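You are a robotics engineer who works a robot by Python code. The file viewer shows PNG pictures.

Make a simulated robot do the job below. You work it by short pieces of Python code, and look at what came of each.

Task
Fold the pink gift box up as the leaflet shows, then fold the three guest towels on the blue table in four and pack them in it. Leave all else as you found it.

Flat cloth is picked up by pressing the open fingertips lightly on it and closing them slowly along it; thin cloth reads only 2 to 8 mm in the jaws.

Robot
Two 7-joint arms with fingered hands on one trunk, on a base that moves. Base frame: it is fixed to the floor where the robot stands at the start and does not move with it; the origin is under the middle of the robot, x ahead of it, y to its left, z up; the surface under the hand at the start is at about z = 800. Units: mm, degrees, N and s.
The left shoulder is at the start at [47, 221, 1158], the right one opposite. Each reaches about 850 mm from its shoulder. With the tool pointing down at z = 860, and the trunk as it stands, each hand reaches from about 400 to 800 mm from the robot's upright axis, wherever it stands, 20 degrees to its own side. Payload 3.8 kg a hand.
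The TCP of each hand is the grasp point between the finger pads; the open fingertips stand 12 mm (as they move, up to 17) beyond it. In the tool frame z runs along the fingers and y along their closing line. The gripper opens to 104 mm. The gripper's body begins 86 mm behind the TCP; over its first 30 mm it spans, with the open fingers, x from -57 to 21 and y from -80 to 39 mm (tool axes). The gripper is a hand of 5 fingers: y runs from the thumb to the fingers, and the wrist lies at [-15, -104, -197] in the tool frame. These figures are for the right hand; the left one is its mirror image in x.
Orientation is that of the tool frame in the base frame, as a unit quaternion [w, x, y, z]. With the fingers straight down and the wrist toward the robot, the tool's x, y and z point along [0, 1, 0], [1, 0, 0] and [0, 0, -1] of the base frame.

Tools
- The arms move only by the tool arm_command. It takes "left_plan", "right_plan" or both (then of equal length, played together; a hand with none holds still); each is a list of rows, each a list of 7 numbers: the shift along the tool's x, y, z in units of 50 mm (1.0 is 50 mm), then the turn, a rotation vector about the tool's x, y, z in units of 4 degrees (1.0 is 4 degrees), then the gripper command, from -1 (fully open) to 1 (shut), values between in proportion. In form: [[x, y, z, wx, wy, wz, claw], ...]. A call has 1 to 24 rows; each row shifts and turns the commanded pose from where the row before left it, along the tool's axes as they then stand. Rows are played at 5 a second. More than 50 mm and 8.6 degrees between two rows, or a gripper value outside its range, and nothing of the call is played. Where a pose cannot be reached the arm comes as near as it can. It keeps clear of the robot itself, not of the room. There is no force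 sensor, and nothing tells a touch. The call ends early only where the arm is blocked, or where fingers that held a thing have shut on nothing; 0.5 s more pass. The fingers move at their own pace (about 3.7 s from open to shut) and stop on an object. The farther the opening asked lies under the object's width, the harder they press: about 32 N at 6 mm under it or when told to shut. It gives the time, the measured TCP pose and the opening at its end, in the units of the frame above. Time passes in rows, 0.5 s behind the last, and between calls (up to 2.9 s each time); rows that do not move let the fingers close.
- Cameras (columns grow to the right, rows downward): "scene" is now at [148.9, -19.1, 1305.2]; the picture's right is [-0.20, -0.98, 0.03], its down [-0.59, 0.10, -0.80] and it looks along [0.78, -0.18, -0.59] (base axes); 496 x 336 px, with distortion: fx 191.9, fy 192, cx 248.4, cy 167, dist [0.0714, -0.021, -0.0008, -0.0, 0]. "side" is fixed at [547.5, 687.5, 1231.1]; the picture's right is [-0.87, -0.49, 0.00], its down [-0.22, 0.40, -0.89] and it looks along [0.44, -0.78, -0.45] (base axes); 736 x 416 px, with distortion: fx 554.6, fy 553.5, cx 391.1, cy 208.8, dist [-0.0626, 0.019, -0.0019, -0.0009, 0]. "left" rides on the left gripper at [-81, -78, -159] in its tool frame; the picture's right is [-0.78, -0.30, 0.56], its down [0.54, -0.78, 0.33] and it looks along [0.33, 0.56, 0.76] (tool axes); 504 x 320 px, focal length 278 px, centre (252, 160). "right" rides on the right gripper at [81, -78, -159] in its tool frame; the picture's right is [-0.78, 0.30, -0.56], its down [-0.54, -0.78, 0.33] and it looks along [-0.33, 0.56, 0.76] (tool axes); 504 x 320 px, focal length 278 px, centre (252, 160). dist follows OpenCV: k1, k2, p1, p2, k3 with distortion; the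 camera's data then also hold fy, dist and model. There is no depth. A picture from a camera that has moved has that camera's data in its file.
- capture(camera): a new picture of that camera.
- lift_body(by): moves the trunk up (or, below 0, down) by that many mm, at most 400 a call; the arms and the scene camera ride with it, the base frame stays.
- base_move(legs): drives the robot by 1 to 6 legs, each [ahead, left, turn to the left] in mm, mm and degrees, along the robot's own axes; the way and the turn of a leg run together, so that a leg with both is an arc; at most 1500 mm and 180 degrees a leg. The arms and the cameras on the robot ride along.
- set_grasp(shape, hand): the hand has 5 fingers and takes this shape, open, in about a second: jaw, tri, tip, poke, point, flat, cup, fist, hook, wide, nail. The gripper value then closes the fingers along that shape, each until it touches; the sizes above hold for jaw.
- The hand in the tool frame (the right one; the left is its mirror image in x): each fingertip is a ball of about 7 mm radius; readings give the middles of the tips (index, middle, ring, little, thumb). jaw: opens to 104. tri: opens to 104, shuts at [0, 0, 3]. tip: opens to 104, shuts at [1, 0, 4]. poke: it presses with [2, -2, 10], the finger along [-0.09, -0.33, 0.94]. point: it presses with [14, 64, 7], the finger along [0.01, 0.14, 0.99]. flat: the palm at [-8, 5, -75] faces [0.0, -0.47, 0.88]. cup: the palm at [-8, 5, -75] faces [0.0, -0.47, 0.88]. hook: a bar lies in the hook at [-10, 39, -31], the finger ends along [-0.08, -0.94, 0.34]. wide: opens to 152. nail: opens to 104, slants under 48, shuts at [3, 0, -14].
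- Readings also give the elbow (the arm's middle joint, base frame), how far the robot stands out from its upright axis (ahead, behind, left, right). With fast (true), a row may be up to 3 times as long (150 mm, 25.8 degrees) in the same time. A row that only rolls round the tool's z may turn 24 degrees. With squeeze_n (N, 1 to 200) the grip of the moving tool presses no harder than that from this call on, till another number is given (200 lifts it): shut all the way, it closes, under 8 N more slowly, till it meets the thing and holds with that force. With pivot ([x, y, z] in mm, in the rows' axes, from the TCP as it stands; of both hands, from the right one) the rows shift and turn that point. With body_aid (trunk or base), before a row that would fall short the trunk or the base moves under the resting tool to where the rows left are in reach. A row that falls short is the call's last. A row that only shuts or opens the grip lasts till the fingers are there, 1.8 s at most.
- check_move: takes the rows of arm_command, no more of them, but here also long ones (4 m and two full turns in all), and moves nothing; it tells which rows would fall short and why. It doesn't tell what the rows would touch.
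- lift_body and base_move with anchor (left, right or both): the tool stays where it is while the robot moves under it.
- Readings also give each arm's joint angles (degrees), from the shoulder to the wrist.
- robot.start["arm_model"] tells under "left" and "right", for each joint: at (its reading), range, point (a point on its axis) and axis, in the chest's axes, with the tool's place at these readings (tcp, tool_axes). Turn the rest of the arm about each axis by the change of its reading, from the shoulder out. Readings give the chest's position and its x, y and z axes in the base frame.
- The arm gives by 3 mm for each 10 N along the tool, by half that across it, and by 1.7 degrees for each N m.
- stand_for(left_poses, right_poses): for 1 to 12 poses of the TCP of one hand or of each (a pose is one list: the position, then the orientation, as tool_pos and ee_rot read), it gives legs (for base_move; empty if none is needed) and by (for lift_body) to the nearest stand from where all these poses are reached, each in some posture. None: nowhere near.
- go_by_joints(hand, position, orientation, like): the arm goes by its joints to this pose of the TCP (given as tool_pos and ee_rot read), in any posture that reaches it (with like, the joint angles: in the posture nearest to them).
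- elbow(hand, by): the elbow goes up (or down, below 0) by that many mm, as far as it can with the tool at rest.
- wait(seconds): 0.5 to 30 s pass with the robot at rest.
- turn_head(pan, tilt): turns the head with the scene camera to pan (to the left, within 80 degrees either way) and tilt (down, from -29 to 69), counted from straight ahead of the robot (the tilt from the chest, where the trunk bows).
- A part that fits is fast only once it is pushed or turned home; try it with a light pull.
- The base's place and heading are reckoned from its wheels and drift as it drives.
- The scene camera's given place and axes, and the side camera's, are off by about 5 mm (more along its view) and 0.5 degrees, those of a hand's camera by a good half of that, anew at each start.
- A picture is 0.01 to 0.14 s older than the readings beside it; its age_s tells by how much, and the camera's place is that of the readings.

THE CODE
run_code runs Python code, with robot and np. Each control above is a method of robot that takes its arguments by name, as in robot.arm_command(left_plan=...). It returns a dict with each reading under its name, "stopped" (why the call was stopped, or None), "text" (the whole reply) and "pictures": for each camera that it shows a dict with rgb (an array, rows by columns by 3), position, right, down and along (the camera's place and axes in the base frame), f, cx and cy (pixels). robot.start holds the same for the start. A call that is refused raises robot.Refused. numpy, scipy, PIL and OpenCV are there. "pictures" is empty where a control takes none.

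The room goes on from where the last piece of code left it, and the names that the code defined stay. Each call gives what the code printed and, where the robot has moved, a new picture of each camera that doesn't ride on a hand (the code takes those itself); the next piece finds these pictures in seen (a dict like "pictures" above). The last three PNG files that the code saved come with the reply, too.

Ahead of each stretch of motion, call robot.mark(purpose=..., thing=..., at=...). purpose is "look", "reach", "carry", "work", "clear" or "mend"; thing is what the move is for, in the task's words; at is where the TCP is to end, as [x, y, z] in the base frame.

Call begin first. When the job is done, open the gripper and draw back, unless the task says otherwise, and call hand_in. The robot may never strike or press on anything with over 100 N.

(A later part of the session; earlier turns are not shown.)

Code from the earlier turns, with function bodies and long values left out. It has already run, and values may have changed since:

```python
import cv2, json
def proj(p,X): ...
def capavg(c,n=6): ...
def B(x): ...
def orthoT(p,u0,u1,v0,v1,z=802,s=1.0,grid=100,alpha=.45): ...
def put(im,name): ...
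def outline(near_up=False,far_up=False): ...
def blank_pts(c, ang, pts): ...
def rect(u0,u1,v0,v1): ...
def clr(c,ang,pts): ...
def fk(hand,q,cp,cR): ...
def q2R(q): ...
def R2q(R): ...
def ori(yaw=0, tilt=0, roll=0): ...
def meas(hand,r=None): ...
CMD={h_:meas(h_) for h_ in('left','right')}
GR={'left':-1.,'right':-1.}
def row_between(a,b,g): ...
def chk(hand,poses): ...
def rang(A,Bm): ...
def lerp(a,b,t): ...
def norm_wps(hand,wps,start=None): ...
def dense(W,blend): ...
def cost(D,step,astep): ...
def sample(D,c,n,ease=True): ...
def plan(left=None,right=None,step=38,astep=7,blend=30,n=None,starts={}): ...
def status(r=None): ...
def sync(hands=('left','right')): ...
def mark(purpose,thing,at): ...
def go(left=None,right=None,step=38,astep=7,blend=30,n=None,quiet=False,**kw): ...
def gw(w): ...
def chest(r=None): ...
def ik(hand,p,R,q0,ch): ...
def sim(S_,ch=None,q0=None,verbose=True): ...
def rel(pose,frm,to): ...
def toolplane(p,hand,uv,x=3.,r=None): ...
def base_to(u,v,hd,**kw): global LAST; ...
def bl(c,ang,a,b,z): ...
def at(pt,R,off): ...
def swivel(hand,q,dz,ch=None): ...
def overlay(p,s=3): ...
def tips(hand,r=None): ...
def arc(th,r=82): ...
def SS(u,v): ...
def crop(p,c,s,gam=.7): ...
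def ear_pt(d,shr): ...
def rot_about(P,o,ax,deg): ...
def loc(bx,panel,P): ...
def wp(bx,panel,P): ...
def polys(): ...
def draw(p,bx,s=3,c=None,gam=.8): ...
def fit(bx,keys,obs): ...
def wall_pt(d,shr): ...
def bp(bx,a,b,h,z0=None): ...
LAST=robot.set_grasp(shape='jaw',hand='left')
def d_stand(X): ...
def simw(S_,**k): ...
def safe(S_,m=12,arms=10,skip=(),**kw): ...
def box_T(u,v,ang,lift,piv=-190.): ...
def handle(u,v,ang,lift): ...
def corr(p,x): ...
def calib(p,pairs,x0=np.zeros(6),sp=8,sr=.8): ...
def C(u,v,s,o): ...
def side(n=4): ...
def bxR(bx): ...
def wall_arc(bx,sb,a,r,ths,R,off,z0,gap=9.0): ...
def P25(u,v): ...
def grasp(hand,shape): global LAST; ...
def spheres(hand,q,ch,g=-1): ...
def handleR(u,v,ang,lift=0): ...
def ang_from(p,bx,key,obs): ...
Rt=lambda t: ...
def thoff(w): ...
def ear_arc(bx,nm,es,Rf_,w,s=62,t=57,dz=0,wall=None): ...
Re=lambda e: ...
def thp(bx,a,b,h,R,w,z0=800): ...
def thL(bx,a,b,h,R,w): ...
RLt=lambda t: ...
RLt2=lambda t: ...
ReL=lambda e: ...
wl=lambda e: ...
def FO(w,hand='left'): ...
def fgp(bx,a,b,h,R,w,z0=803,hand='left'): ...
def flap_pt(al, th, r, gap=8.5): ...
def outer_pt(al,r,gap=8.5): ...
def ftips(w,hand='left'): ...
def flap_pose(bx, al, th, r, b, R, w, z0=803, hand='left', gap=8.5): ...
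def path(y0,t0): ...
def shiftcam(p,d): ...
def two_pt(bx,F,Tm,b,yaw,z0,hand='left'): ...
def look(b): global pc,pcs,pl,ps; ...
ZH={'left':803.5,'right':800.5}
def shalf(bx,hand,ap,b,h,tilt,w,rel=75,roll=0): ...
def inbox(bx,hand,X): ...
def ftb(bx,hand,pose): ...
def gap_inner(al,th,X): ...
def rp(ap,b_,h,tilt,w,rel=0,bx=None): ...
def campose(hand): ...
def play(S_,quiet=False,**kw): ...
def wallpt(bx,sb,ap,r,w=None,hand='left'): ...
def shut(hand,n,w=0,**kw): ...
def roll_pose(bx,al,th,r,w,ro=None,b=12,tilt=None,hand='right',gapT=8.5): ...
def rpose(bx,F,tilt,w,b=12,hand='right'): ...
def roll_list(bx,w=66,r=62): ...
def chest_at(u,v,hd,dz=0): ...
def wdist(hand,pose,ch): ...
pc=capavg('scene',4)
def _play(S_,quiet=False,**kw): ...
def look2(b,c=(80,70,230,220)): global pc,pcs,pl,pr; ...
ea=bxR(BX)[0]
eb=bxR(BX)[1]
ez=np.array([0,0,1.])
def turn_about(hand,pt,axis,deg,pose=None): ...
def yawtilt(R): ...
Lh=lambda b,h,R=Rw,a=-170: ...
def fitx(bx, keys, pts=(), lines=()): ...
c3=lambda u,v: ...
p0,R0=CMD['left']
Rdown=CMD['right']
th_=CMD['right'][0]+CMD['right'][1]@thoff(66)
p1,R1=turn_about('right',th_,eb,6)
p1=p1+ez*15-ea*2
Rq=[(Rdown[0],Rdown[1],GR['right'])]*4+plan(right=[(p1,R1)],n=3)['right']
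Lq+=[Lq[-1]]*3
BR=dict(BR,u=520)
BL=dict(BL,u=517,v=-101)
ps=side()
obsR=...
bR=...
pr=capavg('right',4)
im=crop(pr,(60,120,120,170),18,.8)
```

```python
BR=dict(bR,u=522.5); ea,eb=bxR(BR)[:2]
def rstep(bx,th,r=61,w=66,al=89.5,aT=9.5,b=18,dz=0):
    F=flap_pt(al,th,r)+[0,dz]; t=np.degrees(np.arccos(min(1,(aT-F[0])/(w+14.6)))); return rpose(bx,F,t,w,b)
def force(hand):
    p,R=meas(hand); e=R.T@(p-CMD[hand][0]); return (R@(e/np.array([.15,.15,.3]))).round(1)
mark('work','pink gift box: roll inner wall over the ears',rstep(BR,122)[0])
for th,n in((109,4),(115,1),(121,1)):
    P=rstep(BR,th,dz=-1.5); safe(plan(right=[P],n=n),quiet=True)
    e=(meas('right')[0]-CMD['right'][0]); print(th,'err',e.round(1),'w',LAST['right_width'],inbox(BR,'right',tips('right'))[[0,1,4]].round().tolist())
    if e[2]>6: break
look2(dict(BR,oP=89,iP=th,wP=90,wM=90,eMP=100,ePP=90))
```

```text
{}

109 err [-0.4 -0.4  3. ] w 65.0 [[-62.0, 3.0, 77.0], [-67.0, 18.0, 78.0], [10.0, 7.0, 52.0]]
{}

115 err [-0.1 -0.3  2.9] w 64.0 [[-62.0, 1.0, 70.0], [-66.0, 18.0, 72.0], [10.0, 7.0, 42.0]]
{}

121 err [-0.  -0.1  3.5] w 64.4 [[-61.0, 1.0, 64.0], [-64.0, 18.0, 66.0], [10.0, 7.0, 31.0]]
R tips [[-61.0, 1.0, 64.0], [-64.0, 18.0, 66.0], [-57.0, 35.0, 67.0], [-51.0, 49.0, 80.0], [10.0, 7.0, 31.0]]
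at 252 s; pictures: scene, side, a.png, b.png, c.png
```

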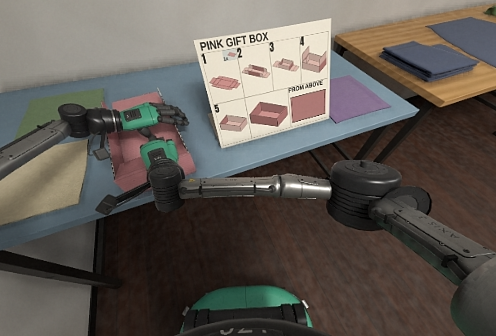

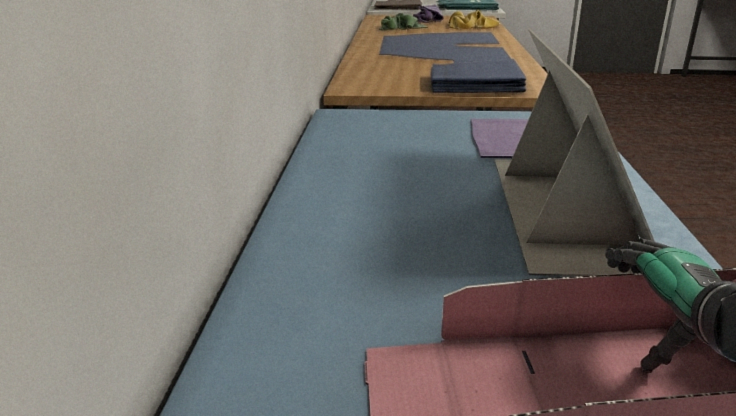

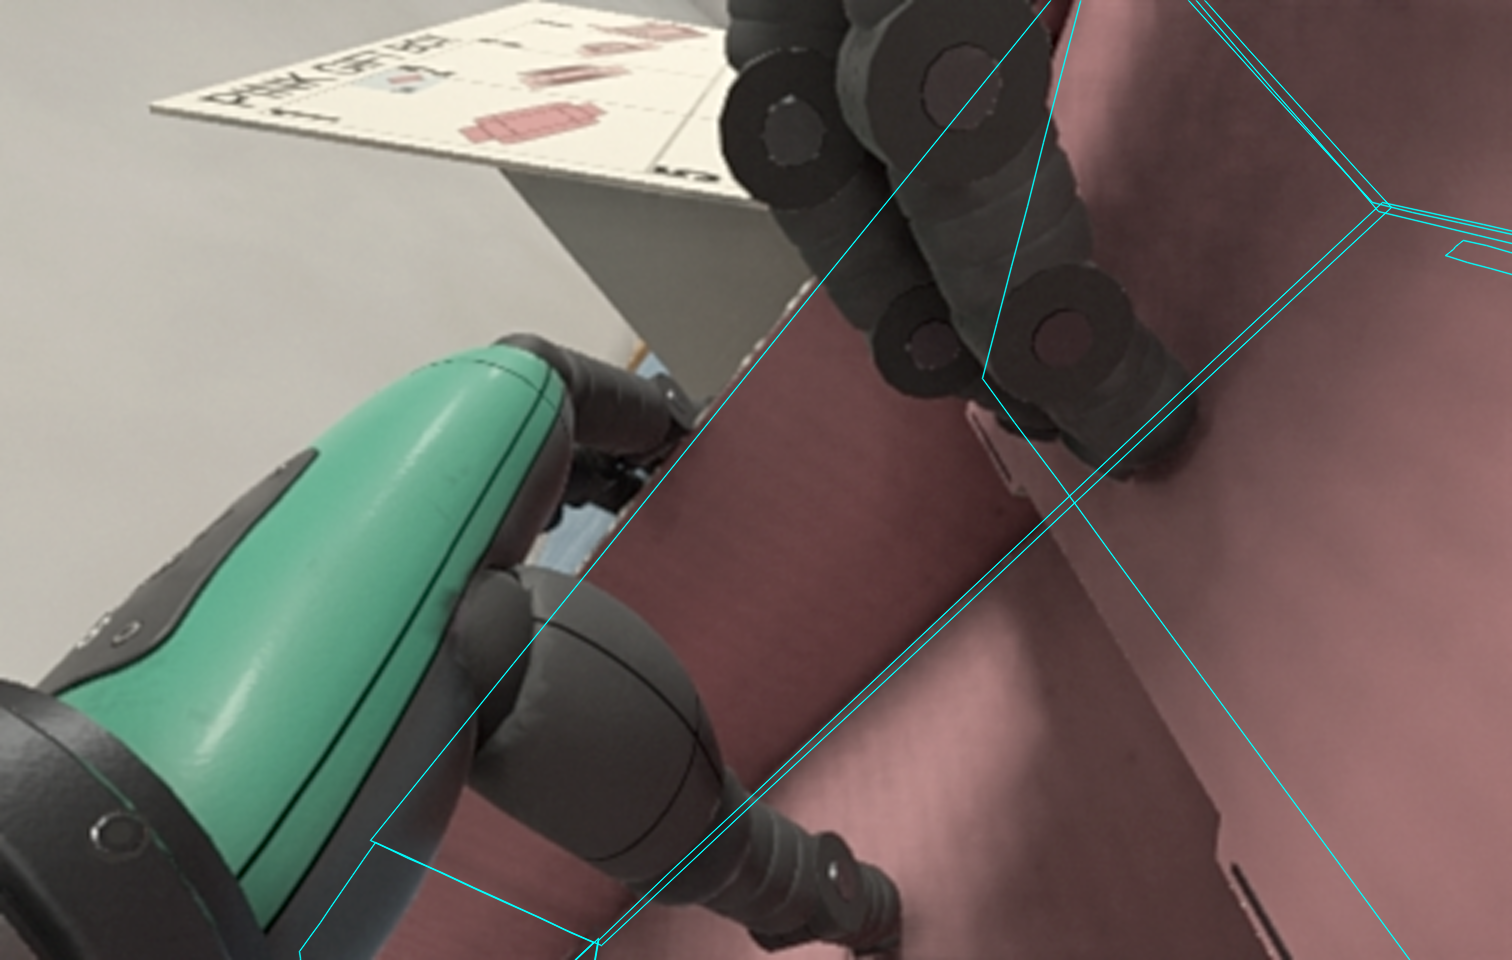

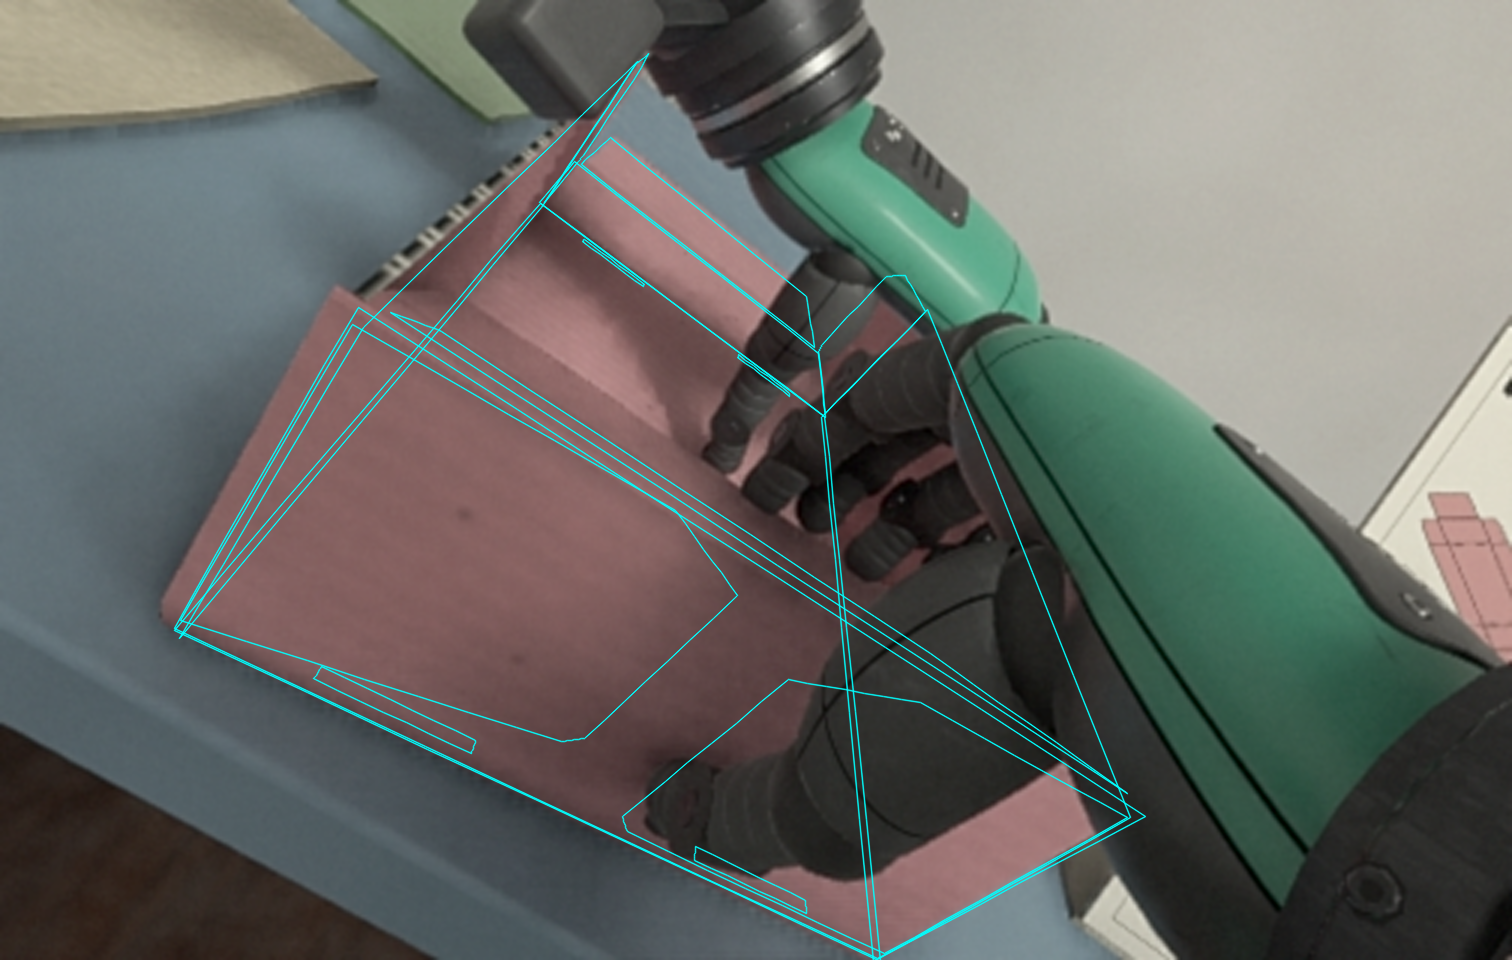

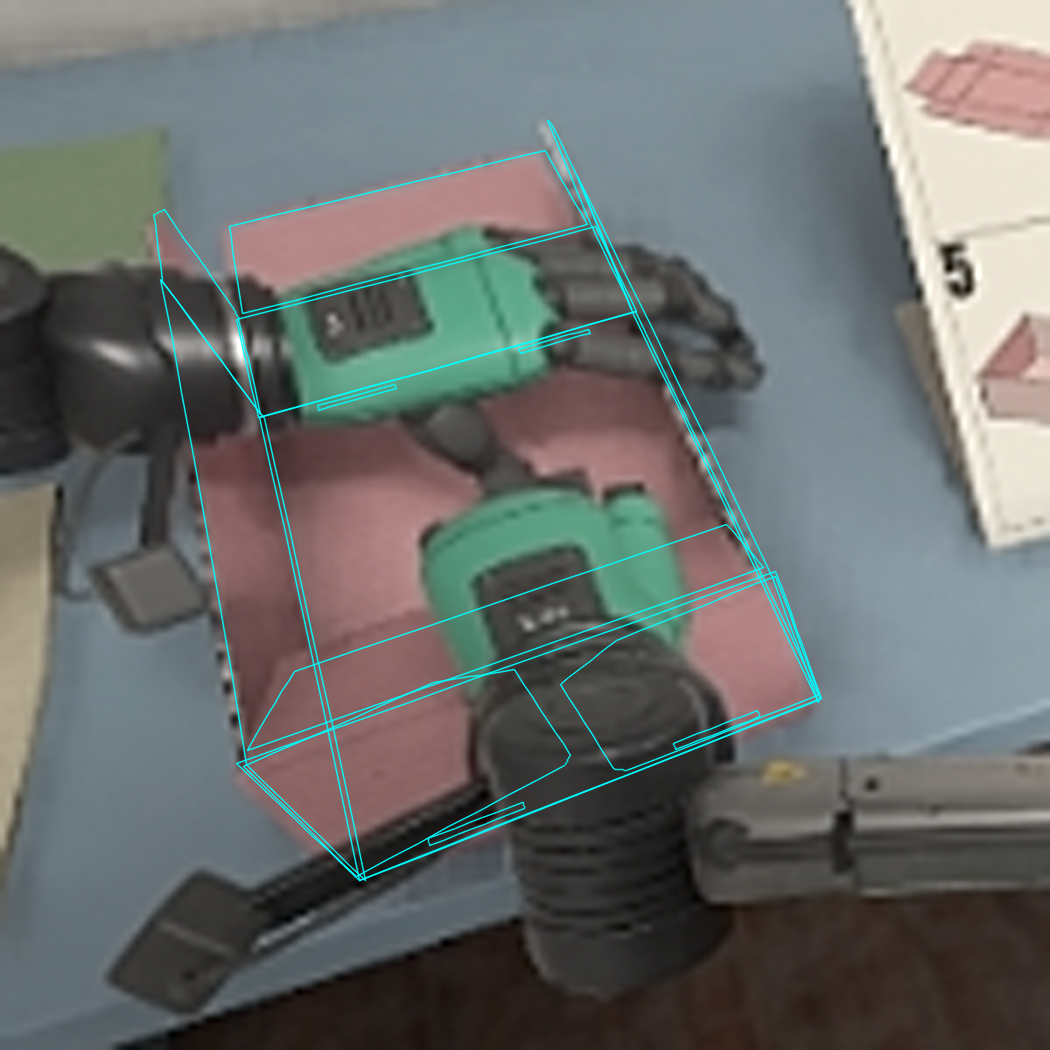

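```python
BR=dict(BR,u=524,v=-78)
def rclose(bx,th,r,hT,b=15,al=89.5,aT=9.2,hand='right'): return two_pt(bx,flap_pt(al,th,r),(aT,hT),b,bx['ang']-90,ZH[hand],hand)
PP=[rclose(BR,th,r,hT) for th,r,hT in((126,61,31),(132,60,31),(138,60,31),(144,59,31),(150,59,31),(156,58,31),(161,58,31))]
for P in PP: print(P[0].round(),yawtilt(P[1]),round((1-P[2])*52,1))
mark('work','pink gift box: roll inner wall down',PP[-1][0])
safe({'right':PP})
look2(dict(BR,oP=89.5,iP=160,wP=90,wM=90,eMP=90,ePP=90))
print(LAST['right_fingertips'])
```

```text
[402. -96. 849.] (np.float64(6.7), np.float64(21.2)) 60.7
[400. -97. 846.] (np.float64(6.7), np.float64(18.3)) 55.3
[399. -97. 844.] (np.float64(6.7), np.float64(14.7)) 50.3
[396. -97. 842.] (np.float64(6.7), np.float64(11.8)) 44.7
[394. -97. 839.] (np.float64(6.7), np.float64(8.1)) 39.4
[392. -98. 838.] (np.float64(6.7), np.float64(5.3)) 33.7
[390. -98. 836.] (np.float64(6.7), np.float64(2.0)) 29.2
{}
left tcp [ 532.  -150.1  846.2] err [0.4 1.  3. ] 0.2 w 94.0 elb [ 225.  183. 1039.] q [58, 51, -61, 67, 140, -49, -100]
right tcp [390.8 -97.8 836.4] err [ 0.8 -0.  -0.1] 0.2 w 42.2 elb [ 114. -408. 1039.] q [73, -6, -87, 79, 31, -71, 63]
R tips [[-40.0, -1.0, 33.0], [-44.0, 15.0, 34.0], [-44.0, 32.0, 37.0], [-40.0, 46.0, 50.0], [10.0, 2.0, 33.0]]
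[[5.4, 26.0, 3.9], [-10.9, 30.8, 3.2], [-27.5, 30.5, 0.4], [-41.8, 27.0, -13.5], [2.0, -23.6, 2.1]]
at 254 s; pictures: scene, side, a.png, b.png, c.png
```

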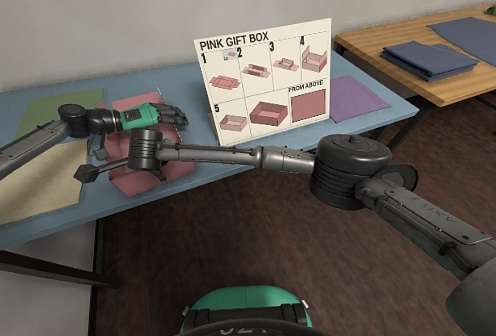

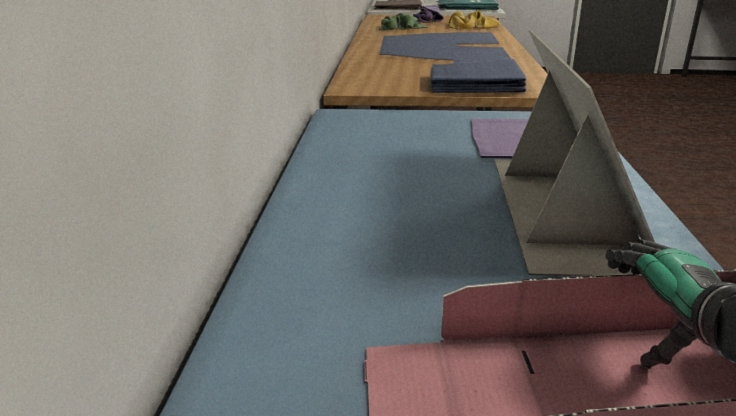

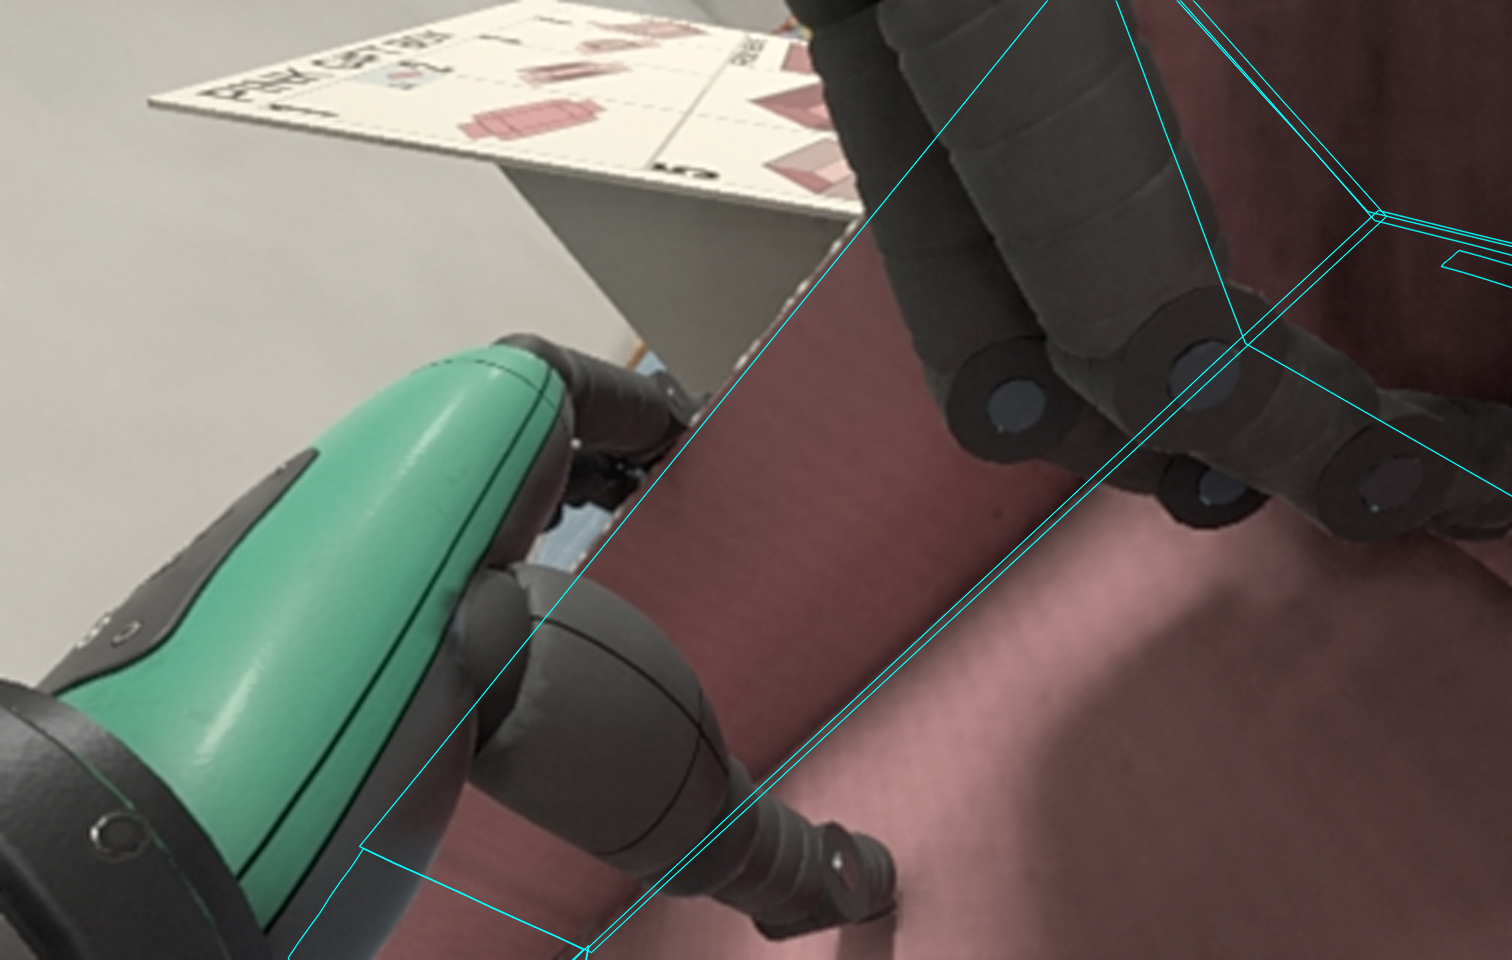

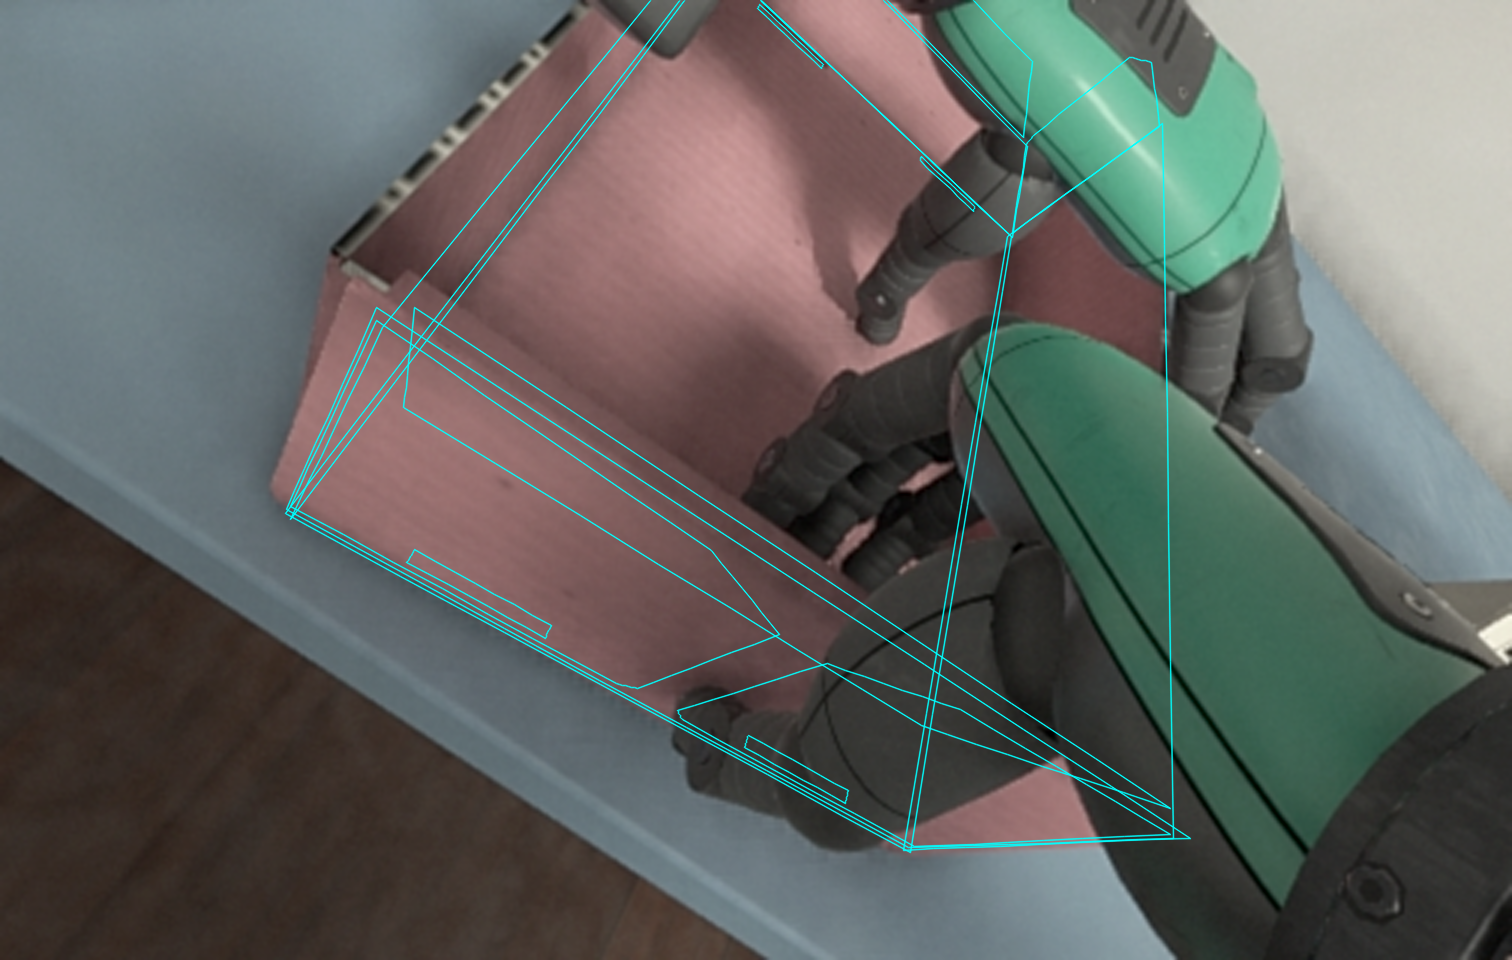

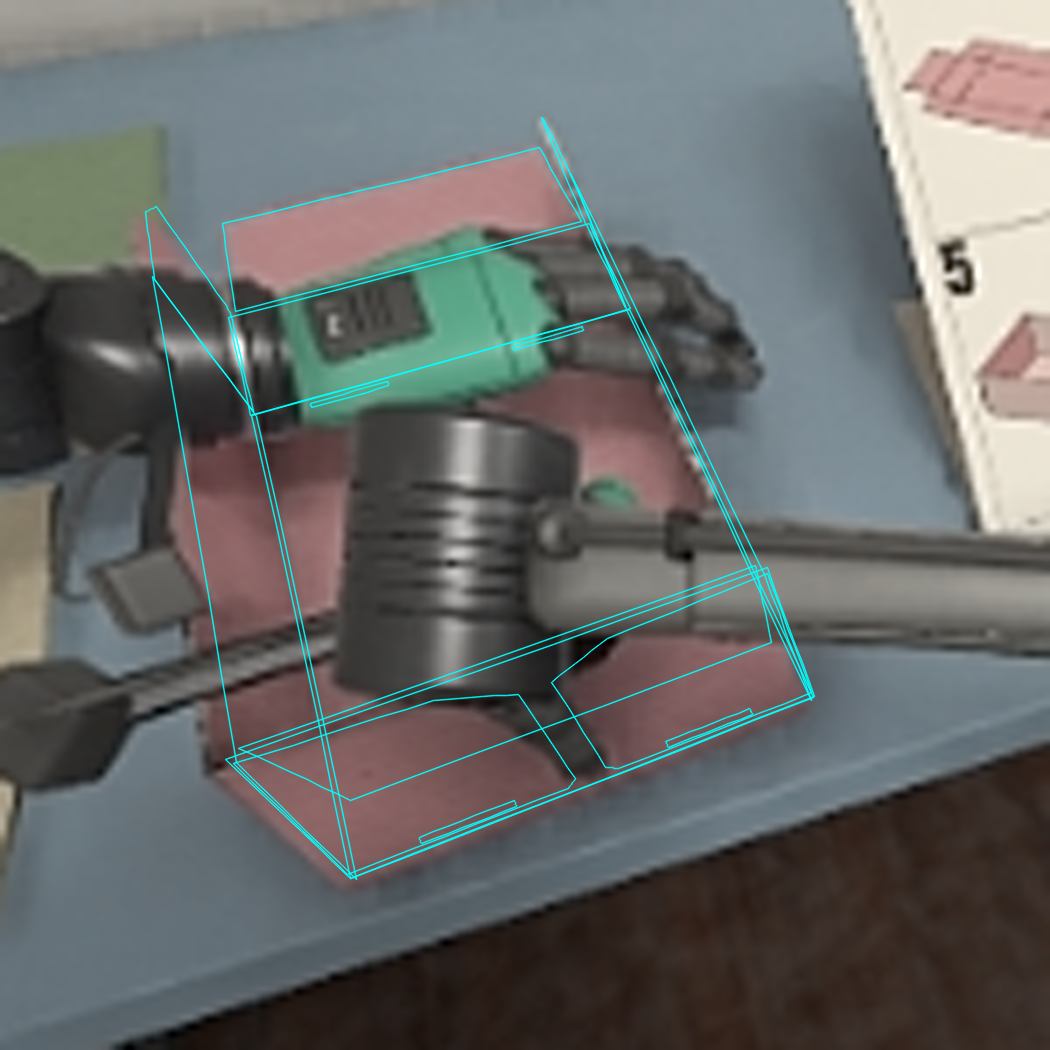

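```python
PP=[]
for k in(.2,.4,.6,.8,1,1):
    R=ori(BR['ang']-90,2*(1-k)); p=(1-k)*CMD['right'][0]+k*bp(BR,148-5,3,31,800.5); PP.append((p,R,1.))
mark('work','pink gift box: press inner wall against the ears',PP[-1][0])
safe({'right':PP},squeeze_n=25)
print(LAST['text'][:1200])
look2(dict(BR,oP=89.5,iP=180,wP=90,wM=90,eMP=90,ePP=90))
```

```text
{}
left tcp [ 532.6 -150.3  845.8] err [0.9 0.8 2.6] 0.3 w 91.3 elb [ 225.  183. 1038.] q [58, 50, -61, 66, 140, -49, -101]
right tcp [384.7 -97.6 834.9] err [2.4 0.1 3.4] 0.5 w 23.9 elb [ 113. -407. 1038.] q [73, -6, -86, 79, 32, -72, 62]
clock: 255.7
left_tool_pos: [541.8, 112.6, 845.8]
left_ee_rot: [0.226, 0.932, 0.221, 0.176]
left_width: 91.3
left_shape: jaw
left_fingertips: [[-5.5, 58.8, 1.7], [11.2, 58.9, 4.8], [26.9, 59.8, 0.0], [42.4, 56.7, -19.4], [-0.3, -55.0, 1.6]]
left_joint angles: [58.4, 50.4, -60.7, 66.4, 140.3, -49.1, -100.9]
left_elbow: [114.9, 266.0, 1038.0]
right_tool_pos: [386.3, 91.1, 834.9]
right_ee_rot: [0.003, 0.47, 0.883, 0.003]
right_width: 23.9
right_shape: jaw
right_fingertips: [[6.8, 20.2, 3.6], [-11.7, 20.1, 2.8], [-27.8, 18.7, 0.2], [-42.8, 18.2, -12.6], [0.5, -14.4, 1.2]]
right_joint angles: [72.7, -5.6, -86.3, 79.0, 32.0, -71.8, 62.4]
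right_elbow: [287.9, -309.0, 1038.1]
right joints allow a turn about the tool's z of: [40.0, -90.0]
trunk travel left (down, up): [-235.0, 222.0]
robot x, y, heading: [-39.6, -187.2, 7.7]
stands out: [670.0, 360.0, 500.0, 320.0]
chest position: [-33.3, -188.4, 1162.1]
chest axes: [[0.9823, 0.1352, -0.1294], [-0.1363, 0.9907, 0.0002], [0.1282, 0.0175, 0.9916]]
head pan, tilt: [-2.0, 45.9]
R tips [[-28.0, -4.0, 31.0], [-27.0, 15.0, 32.0], [-26.0, 31.0, 34.0], [-25.0, 46.0, 47.0], [7.0, 3.0, 33.0]]
at 256 s; pictures: scene, side, a.png, b.png, c.png
```

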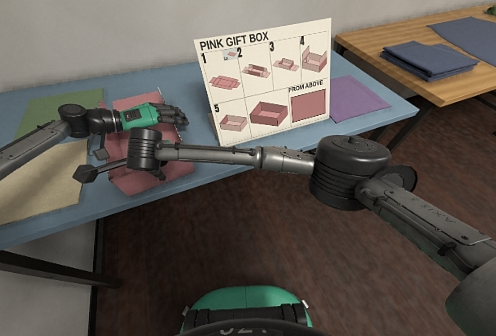

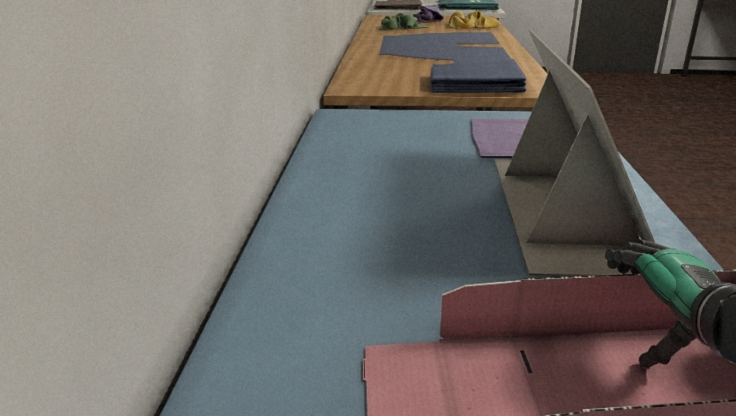

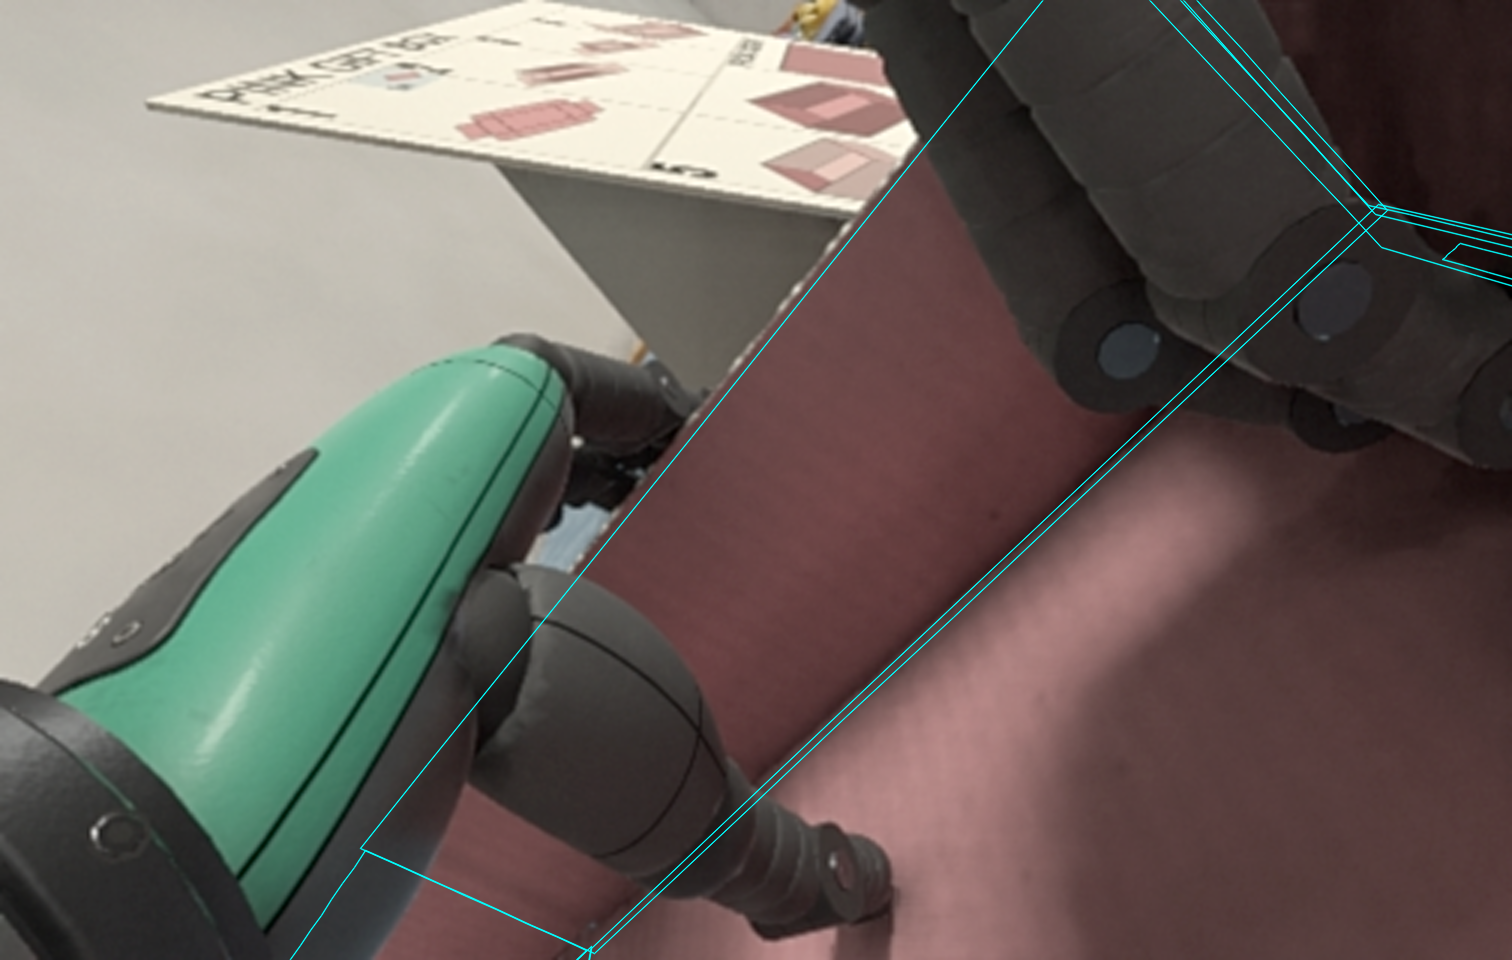

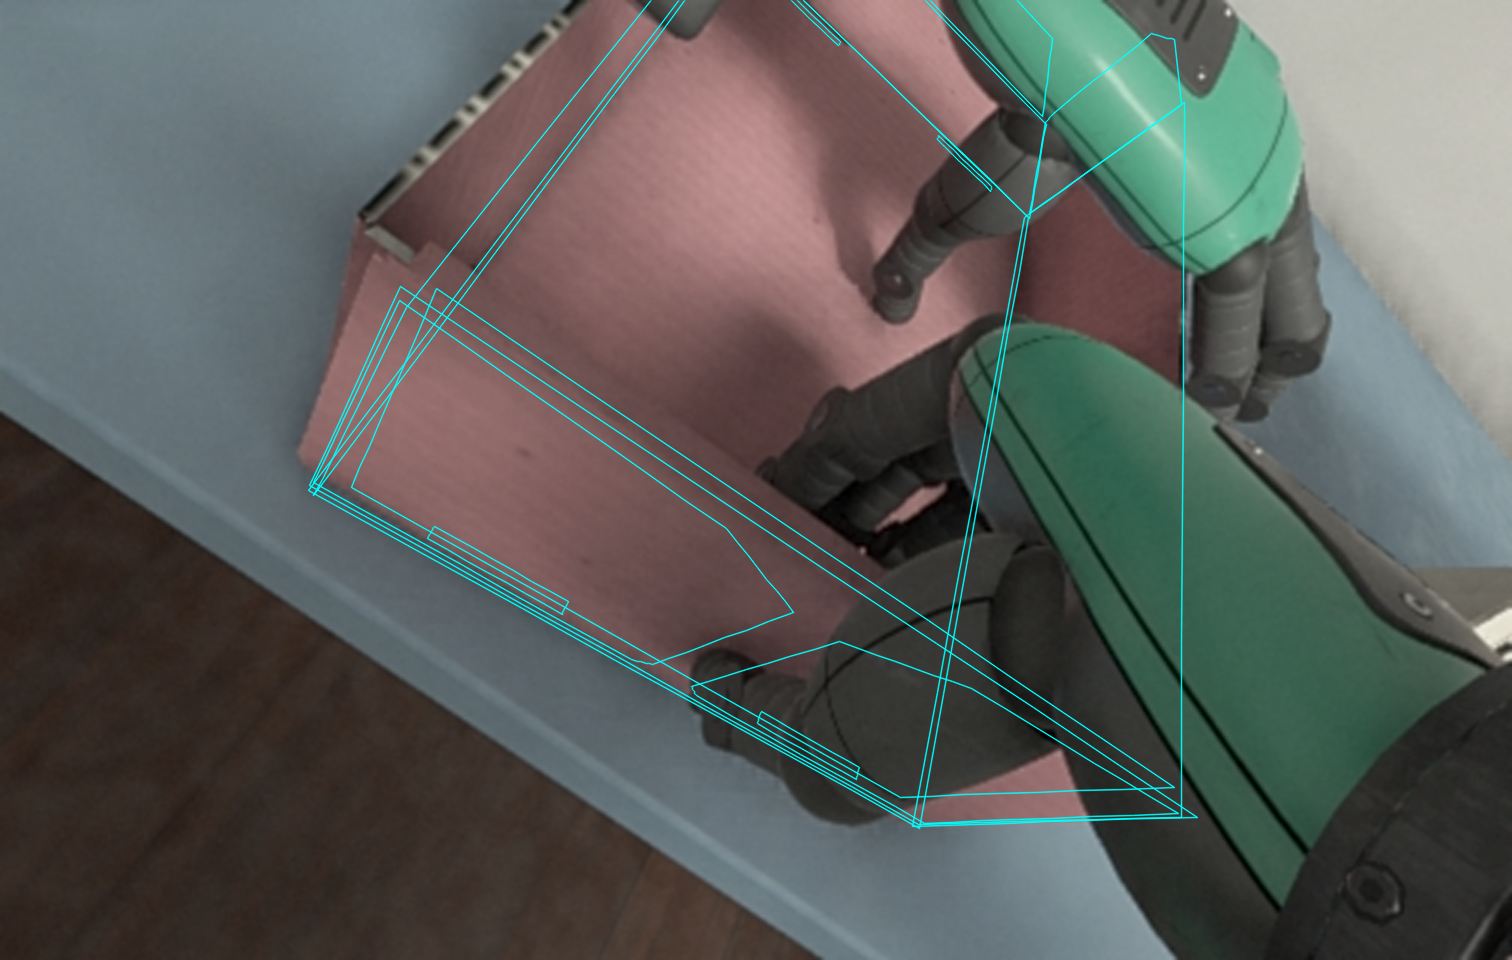

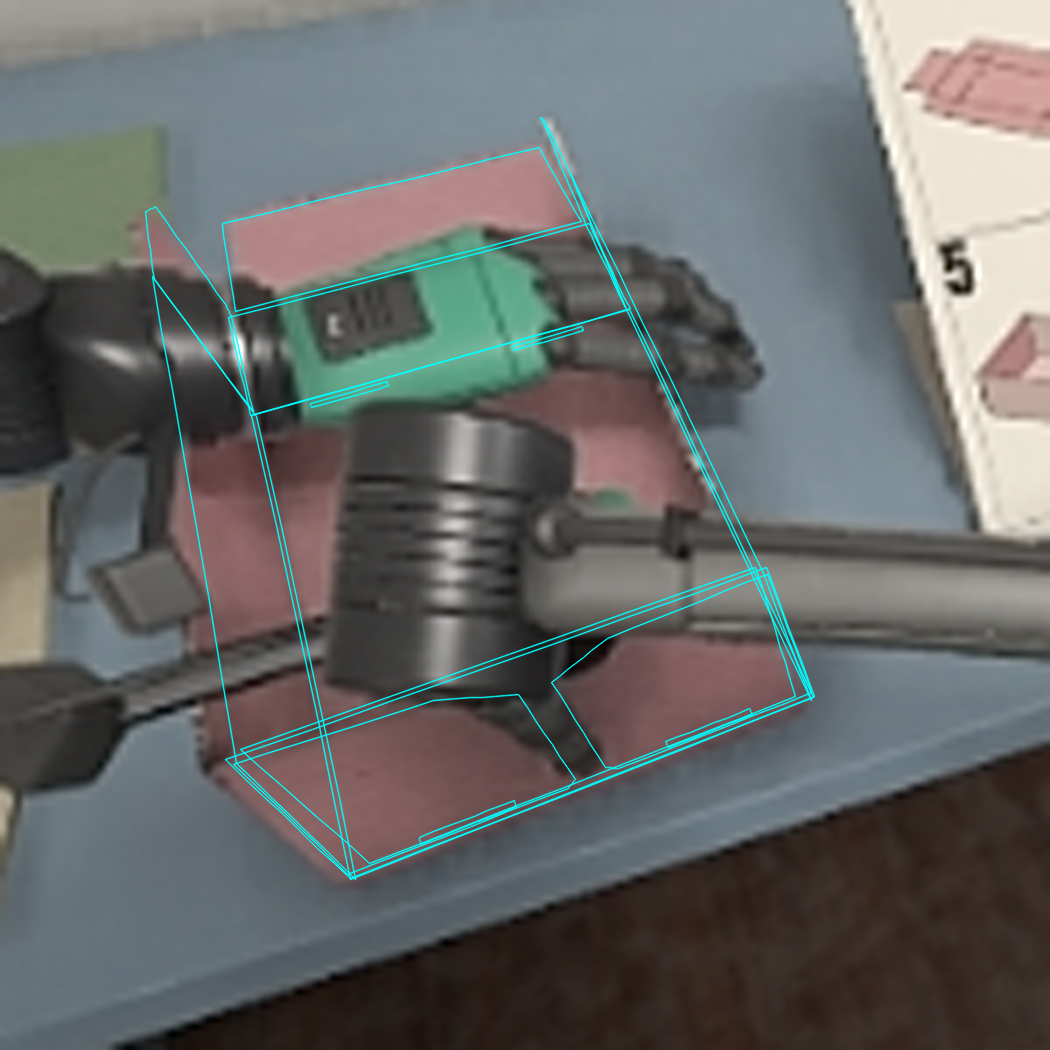

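```python
p0,R0=CMD['right']; p1=p0+ez*5-ea*2
safe({'right':[(p1,R0,1.)]*1+[(p1,R0,1.)]},squeeze_n=25)
print(LAST['right_fingertips'],LAST['clock'])
look2(dict(BR,oP=89.5,iP=180,wP=90,wM=90,eMP=90,ePP=90))
```

```text
{}
left tcp [ 532.4 -150.3  845.8] err [0.8 0.8 2.6] 0.3 w 91.3 elb [ 225.  183. 1038.] q [58, 50, -61, 66, 140, -49, -101]
right tcp [384.2 -97.5 835.3] err [-0.1 -0.1 -1.2] 0.3 w 22.0 elb [ 113. -406. 1039.] q [73, -6, -86, 79, 32, -72, 62]
[[4.7, 17.7, 3.1], [-10.5, 18.9, 2.6], [-27.3, 18.1, -0.5], [-42.8, 18.2, -12.6], [0.4, -13.8, 2.8]] 258.6
R tips [[-25.0, -2.0, 32.0], [-26.0, 14.0, 32.0], [-25.0, 30.0, 35.0], [-25.0, 46.0, 48.0], [7.0, 3.0, 32.0]]
at 259 s; pictures: scene, side, a.png, b.png, c.png
```

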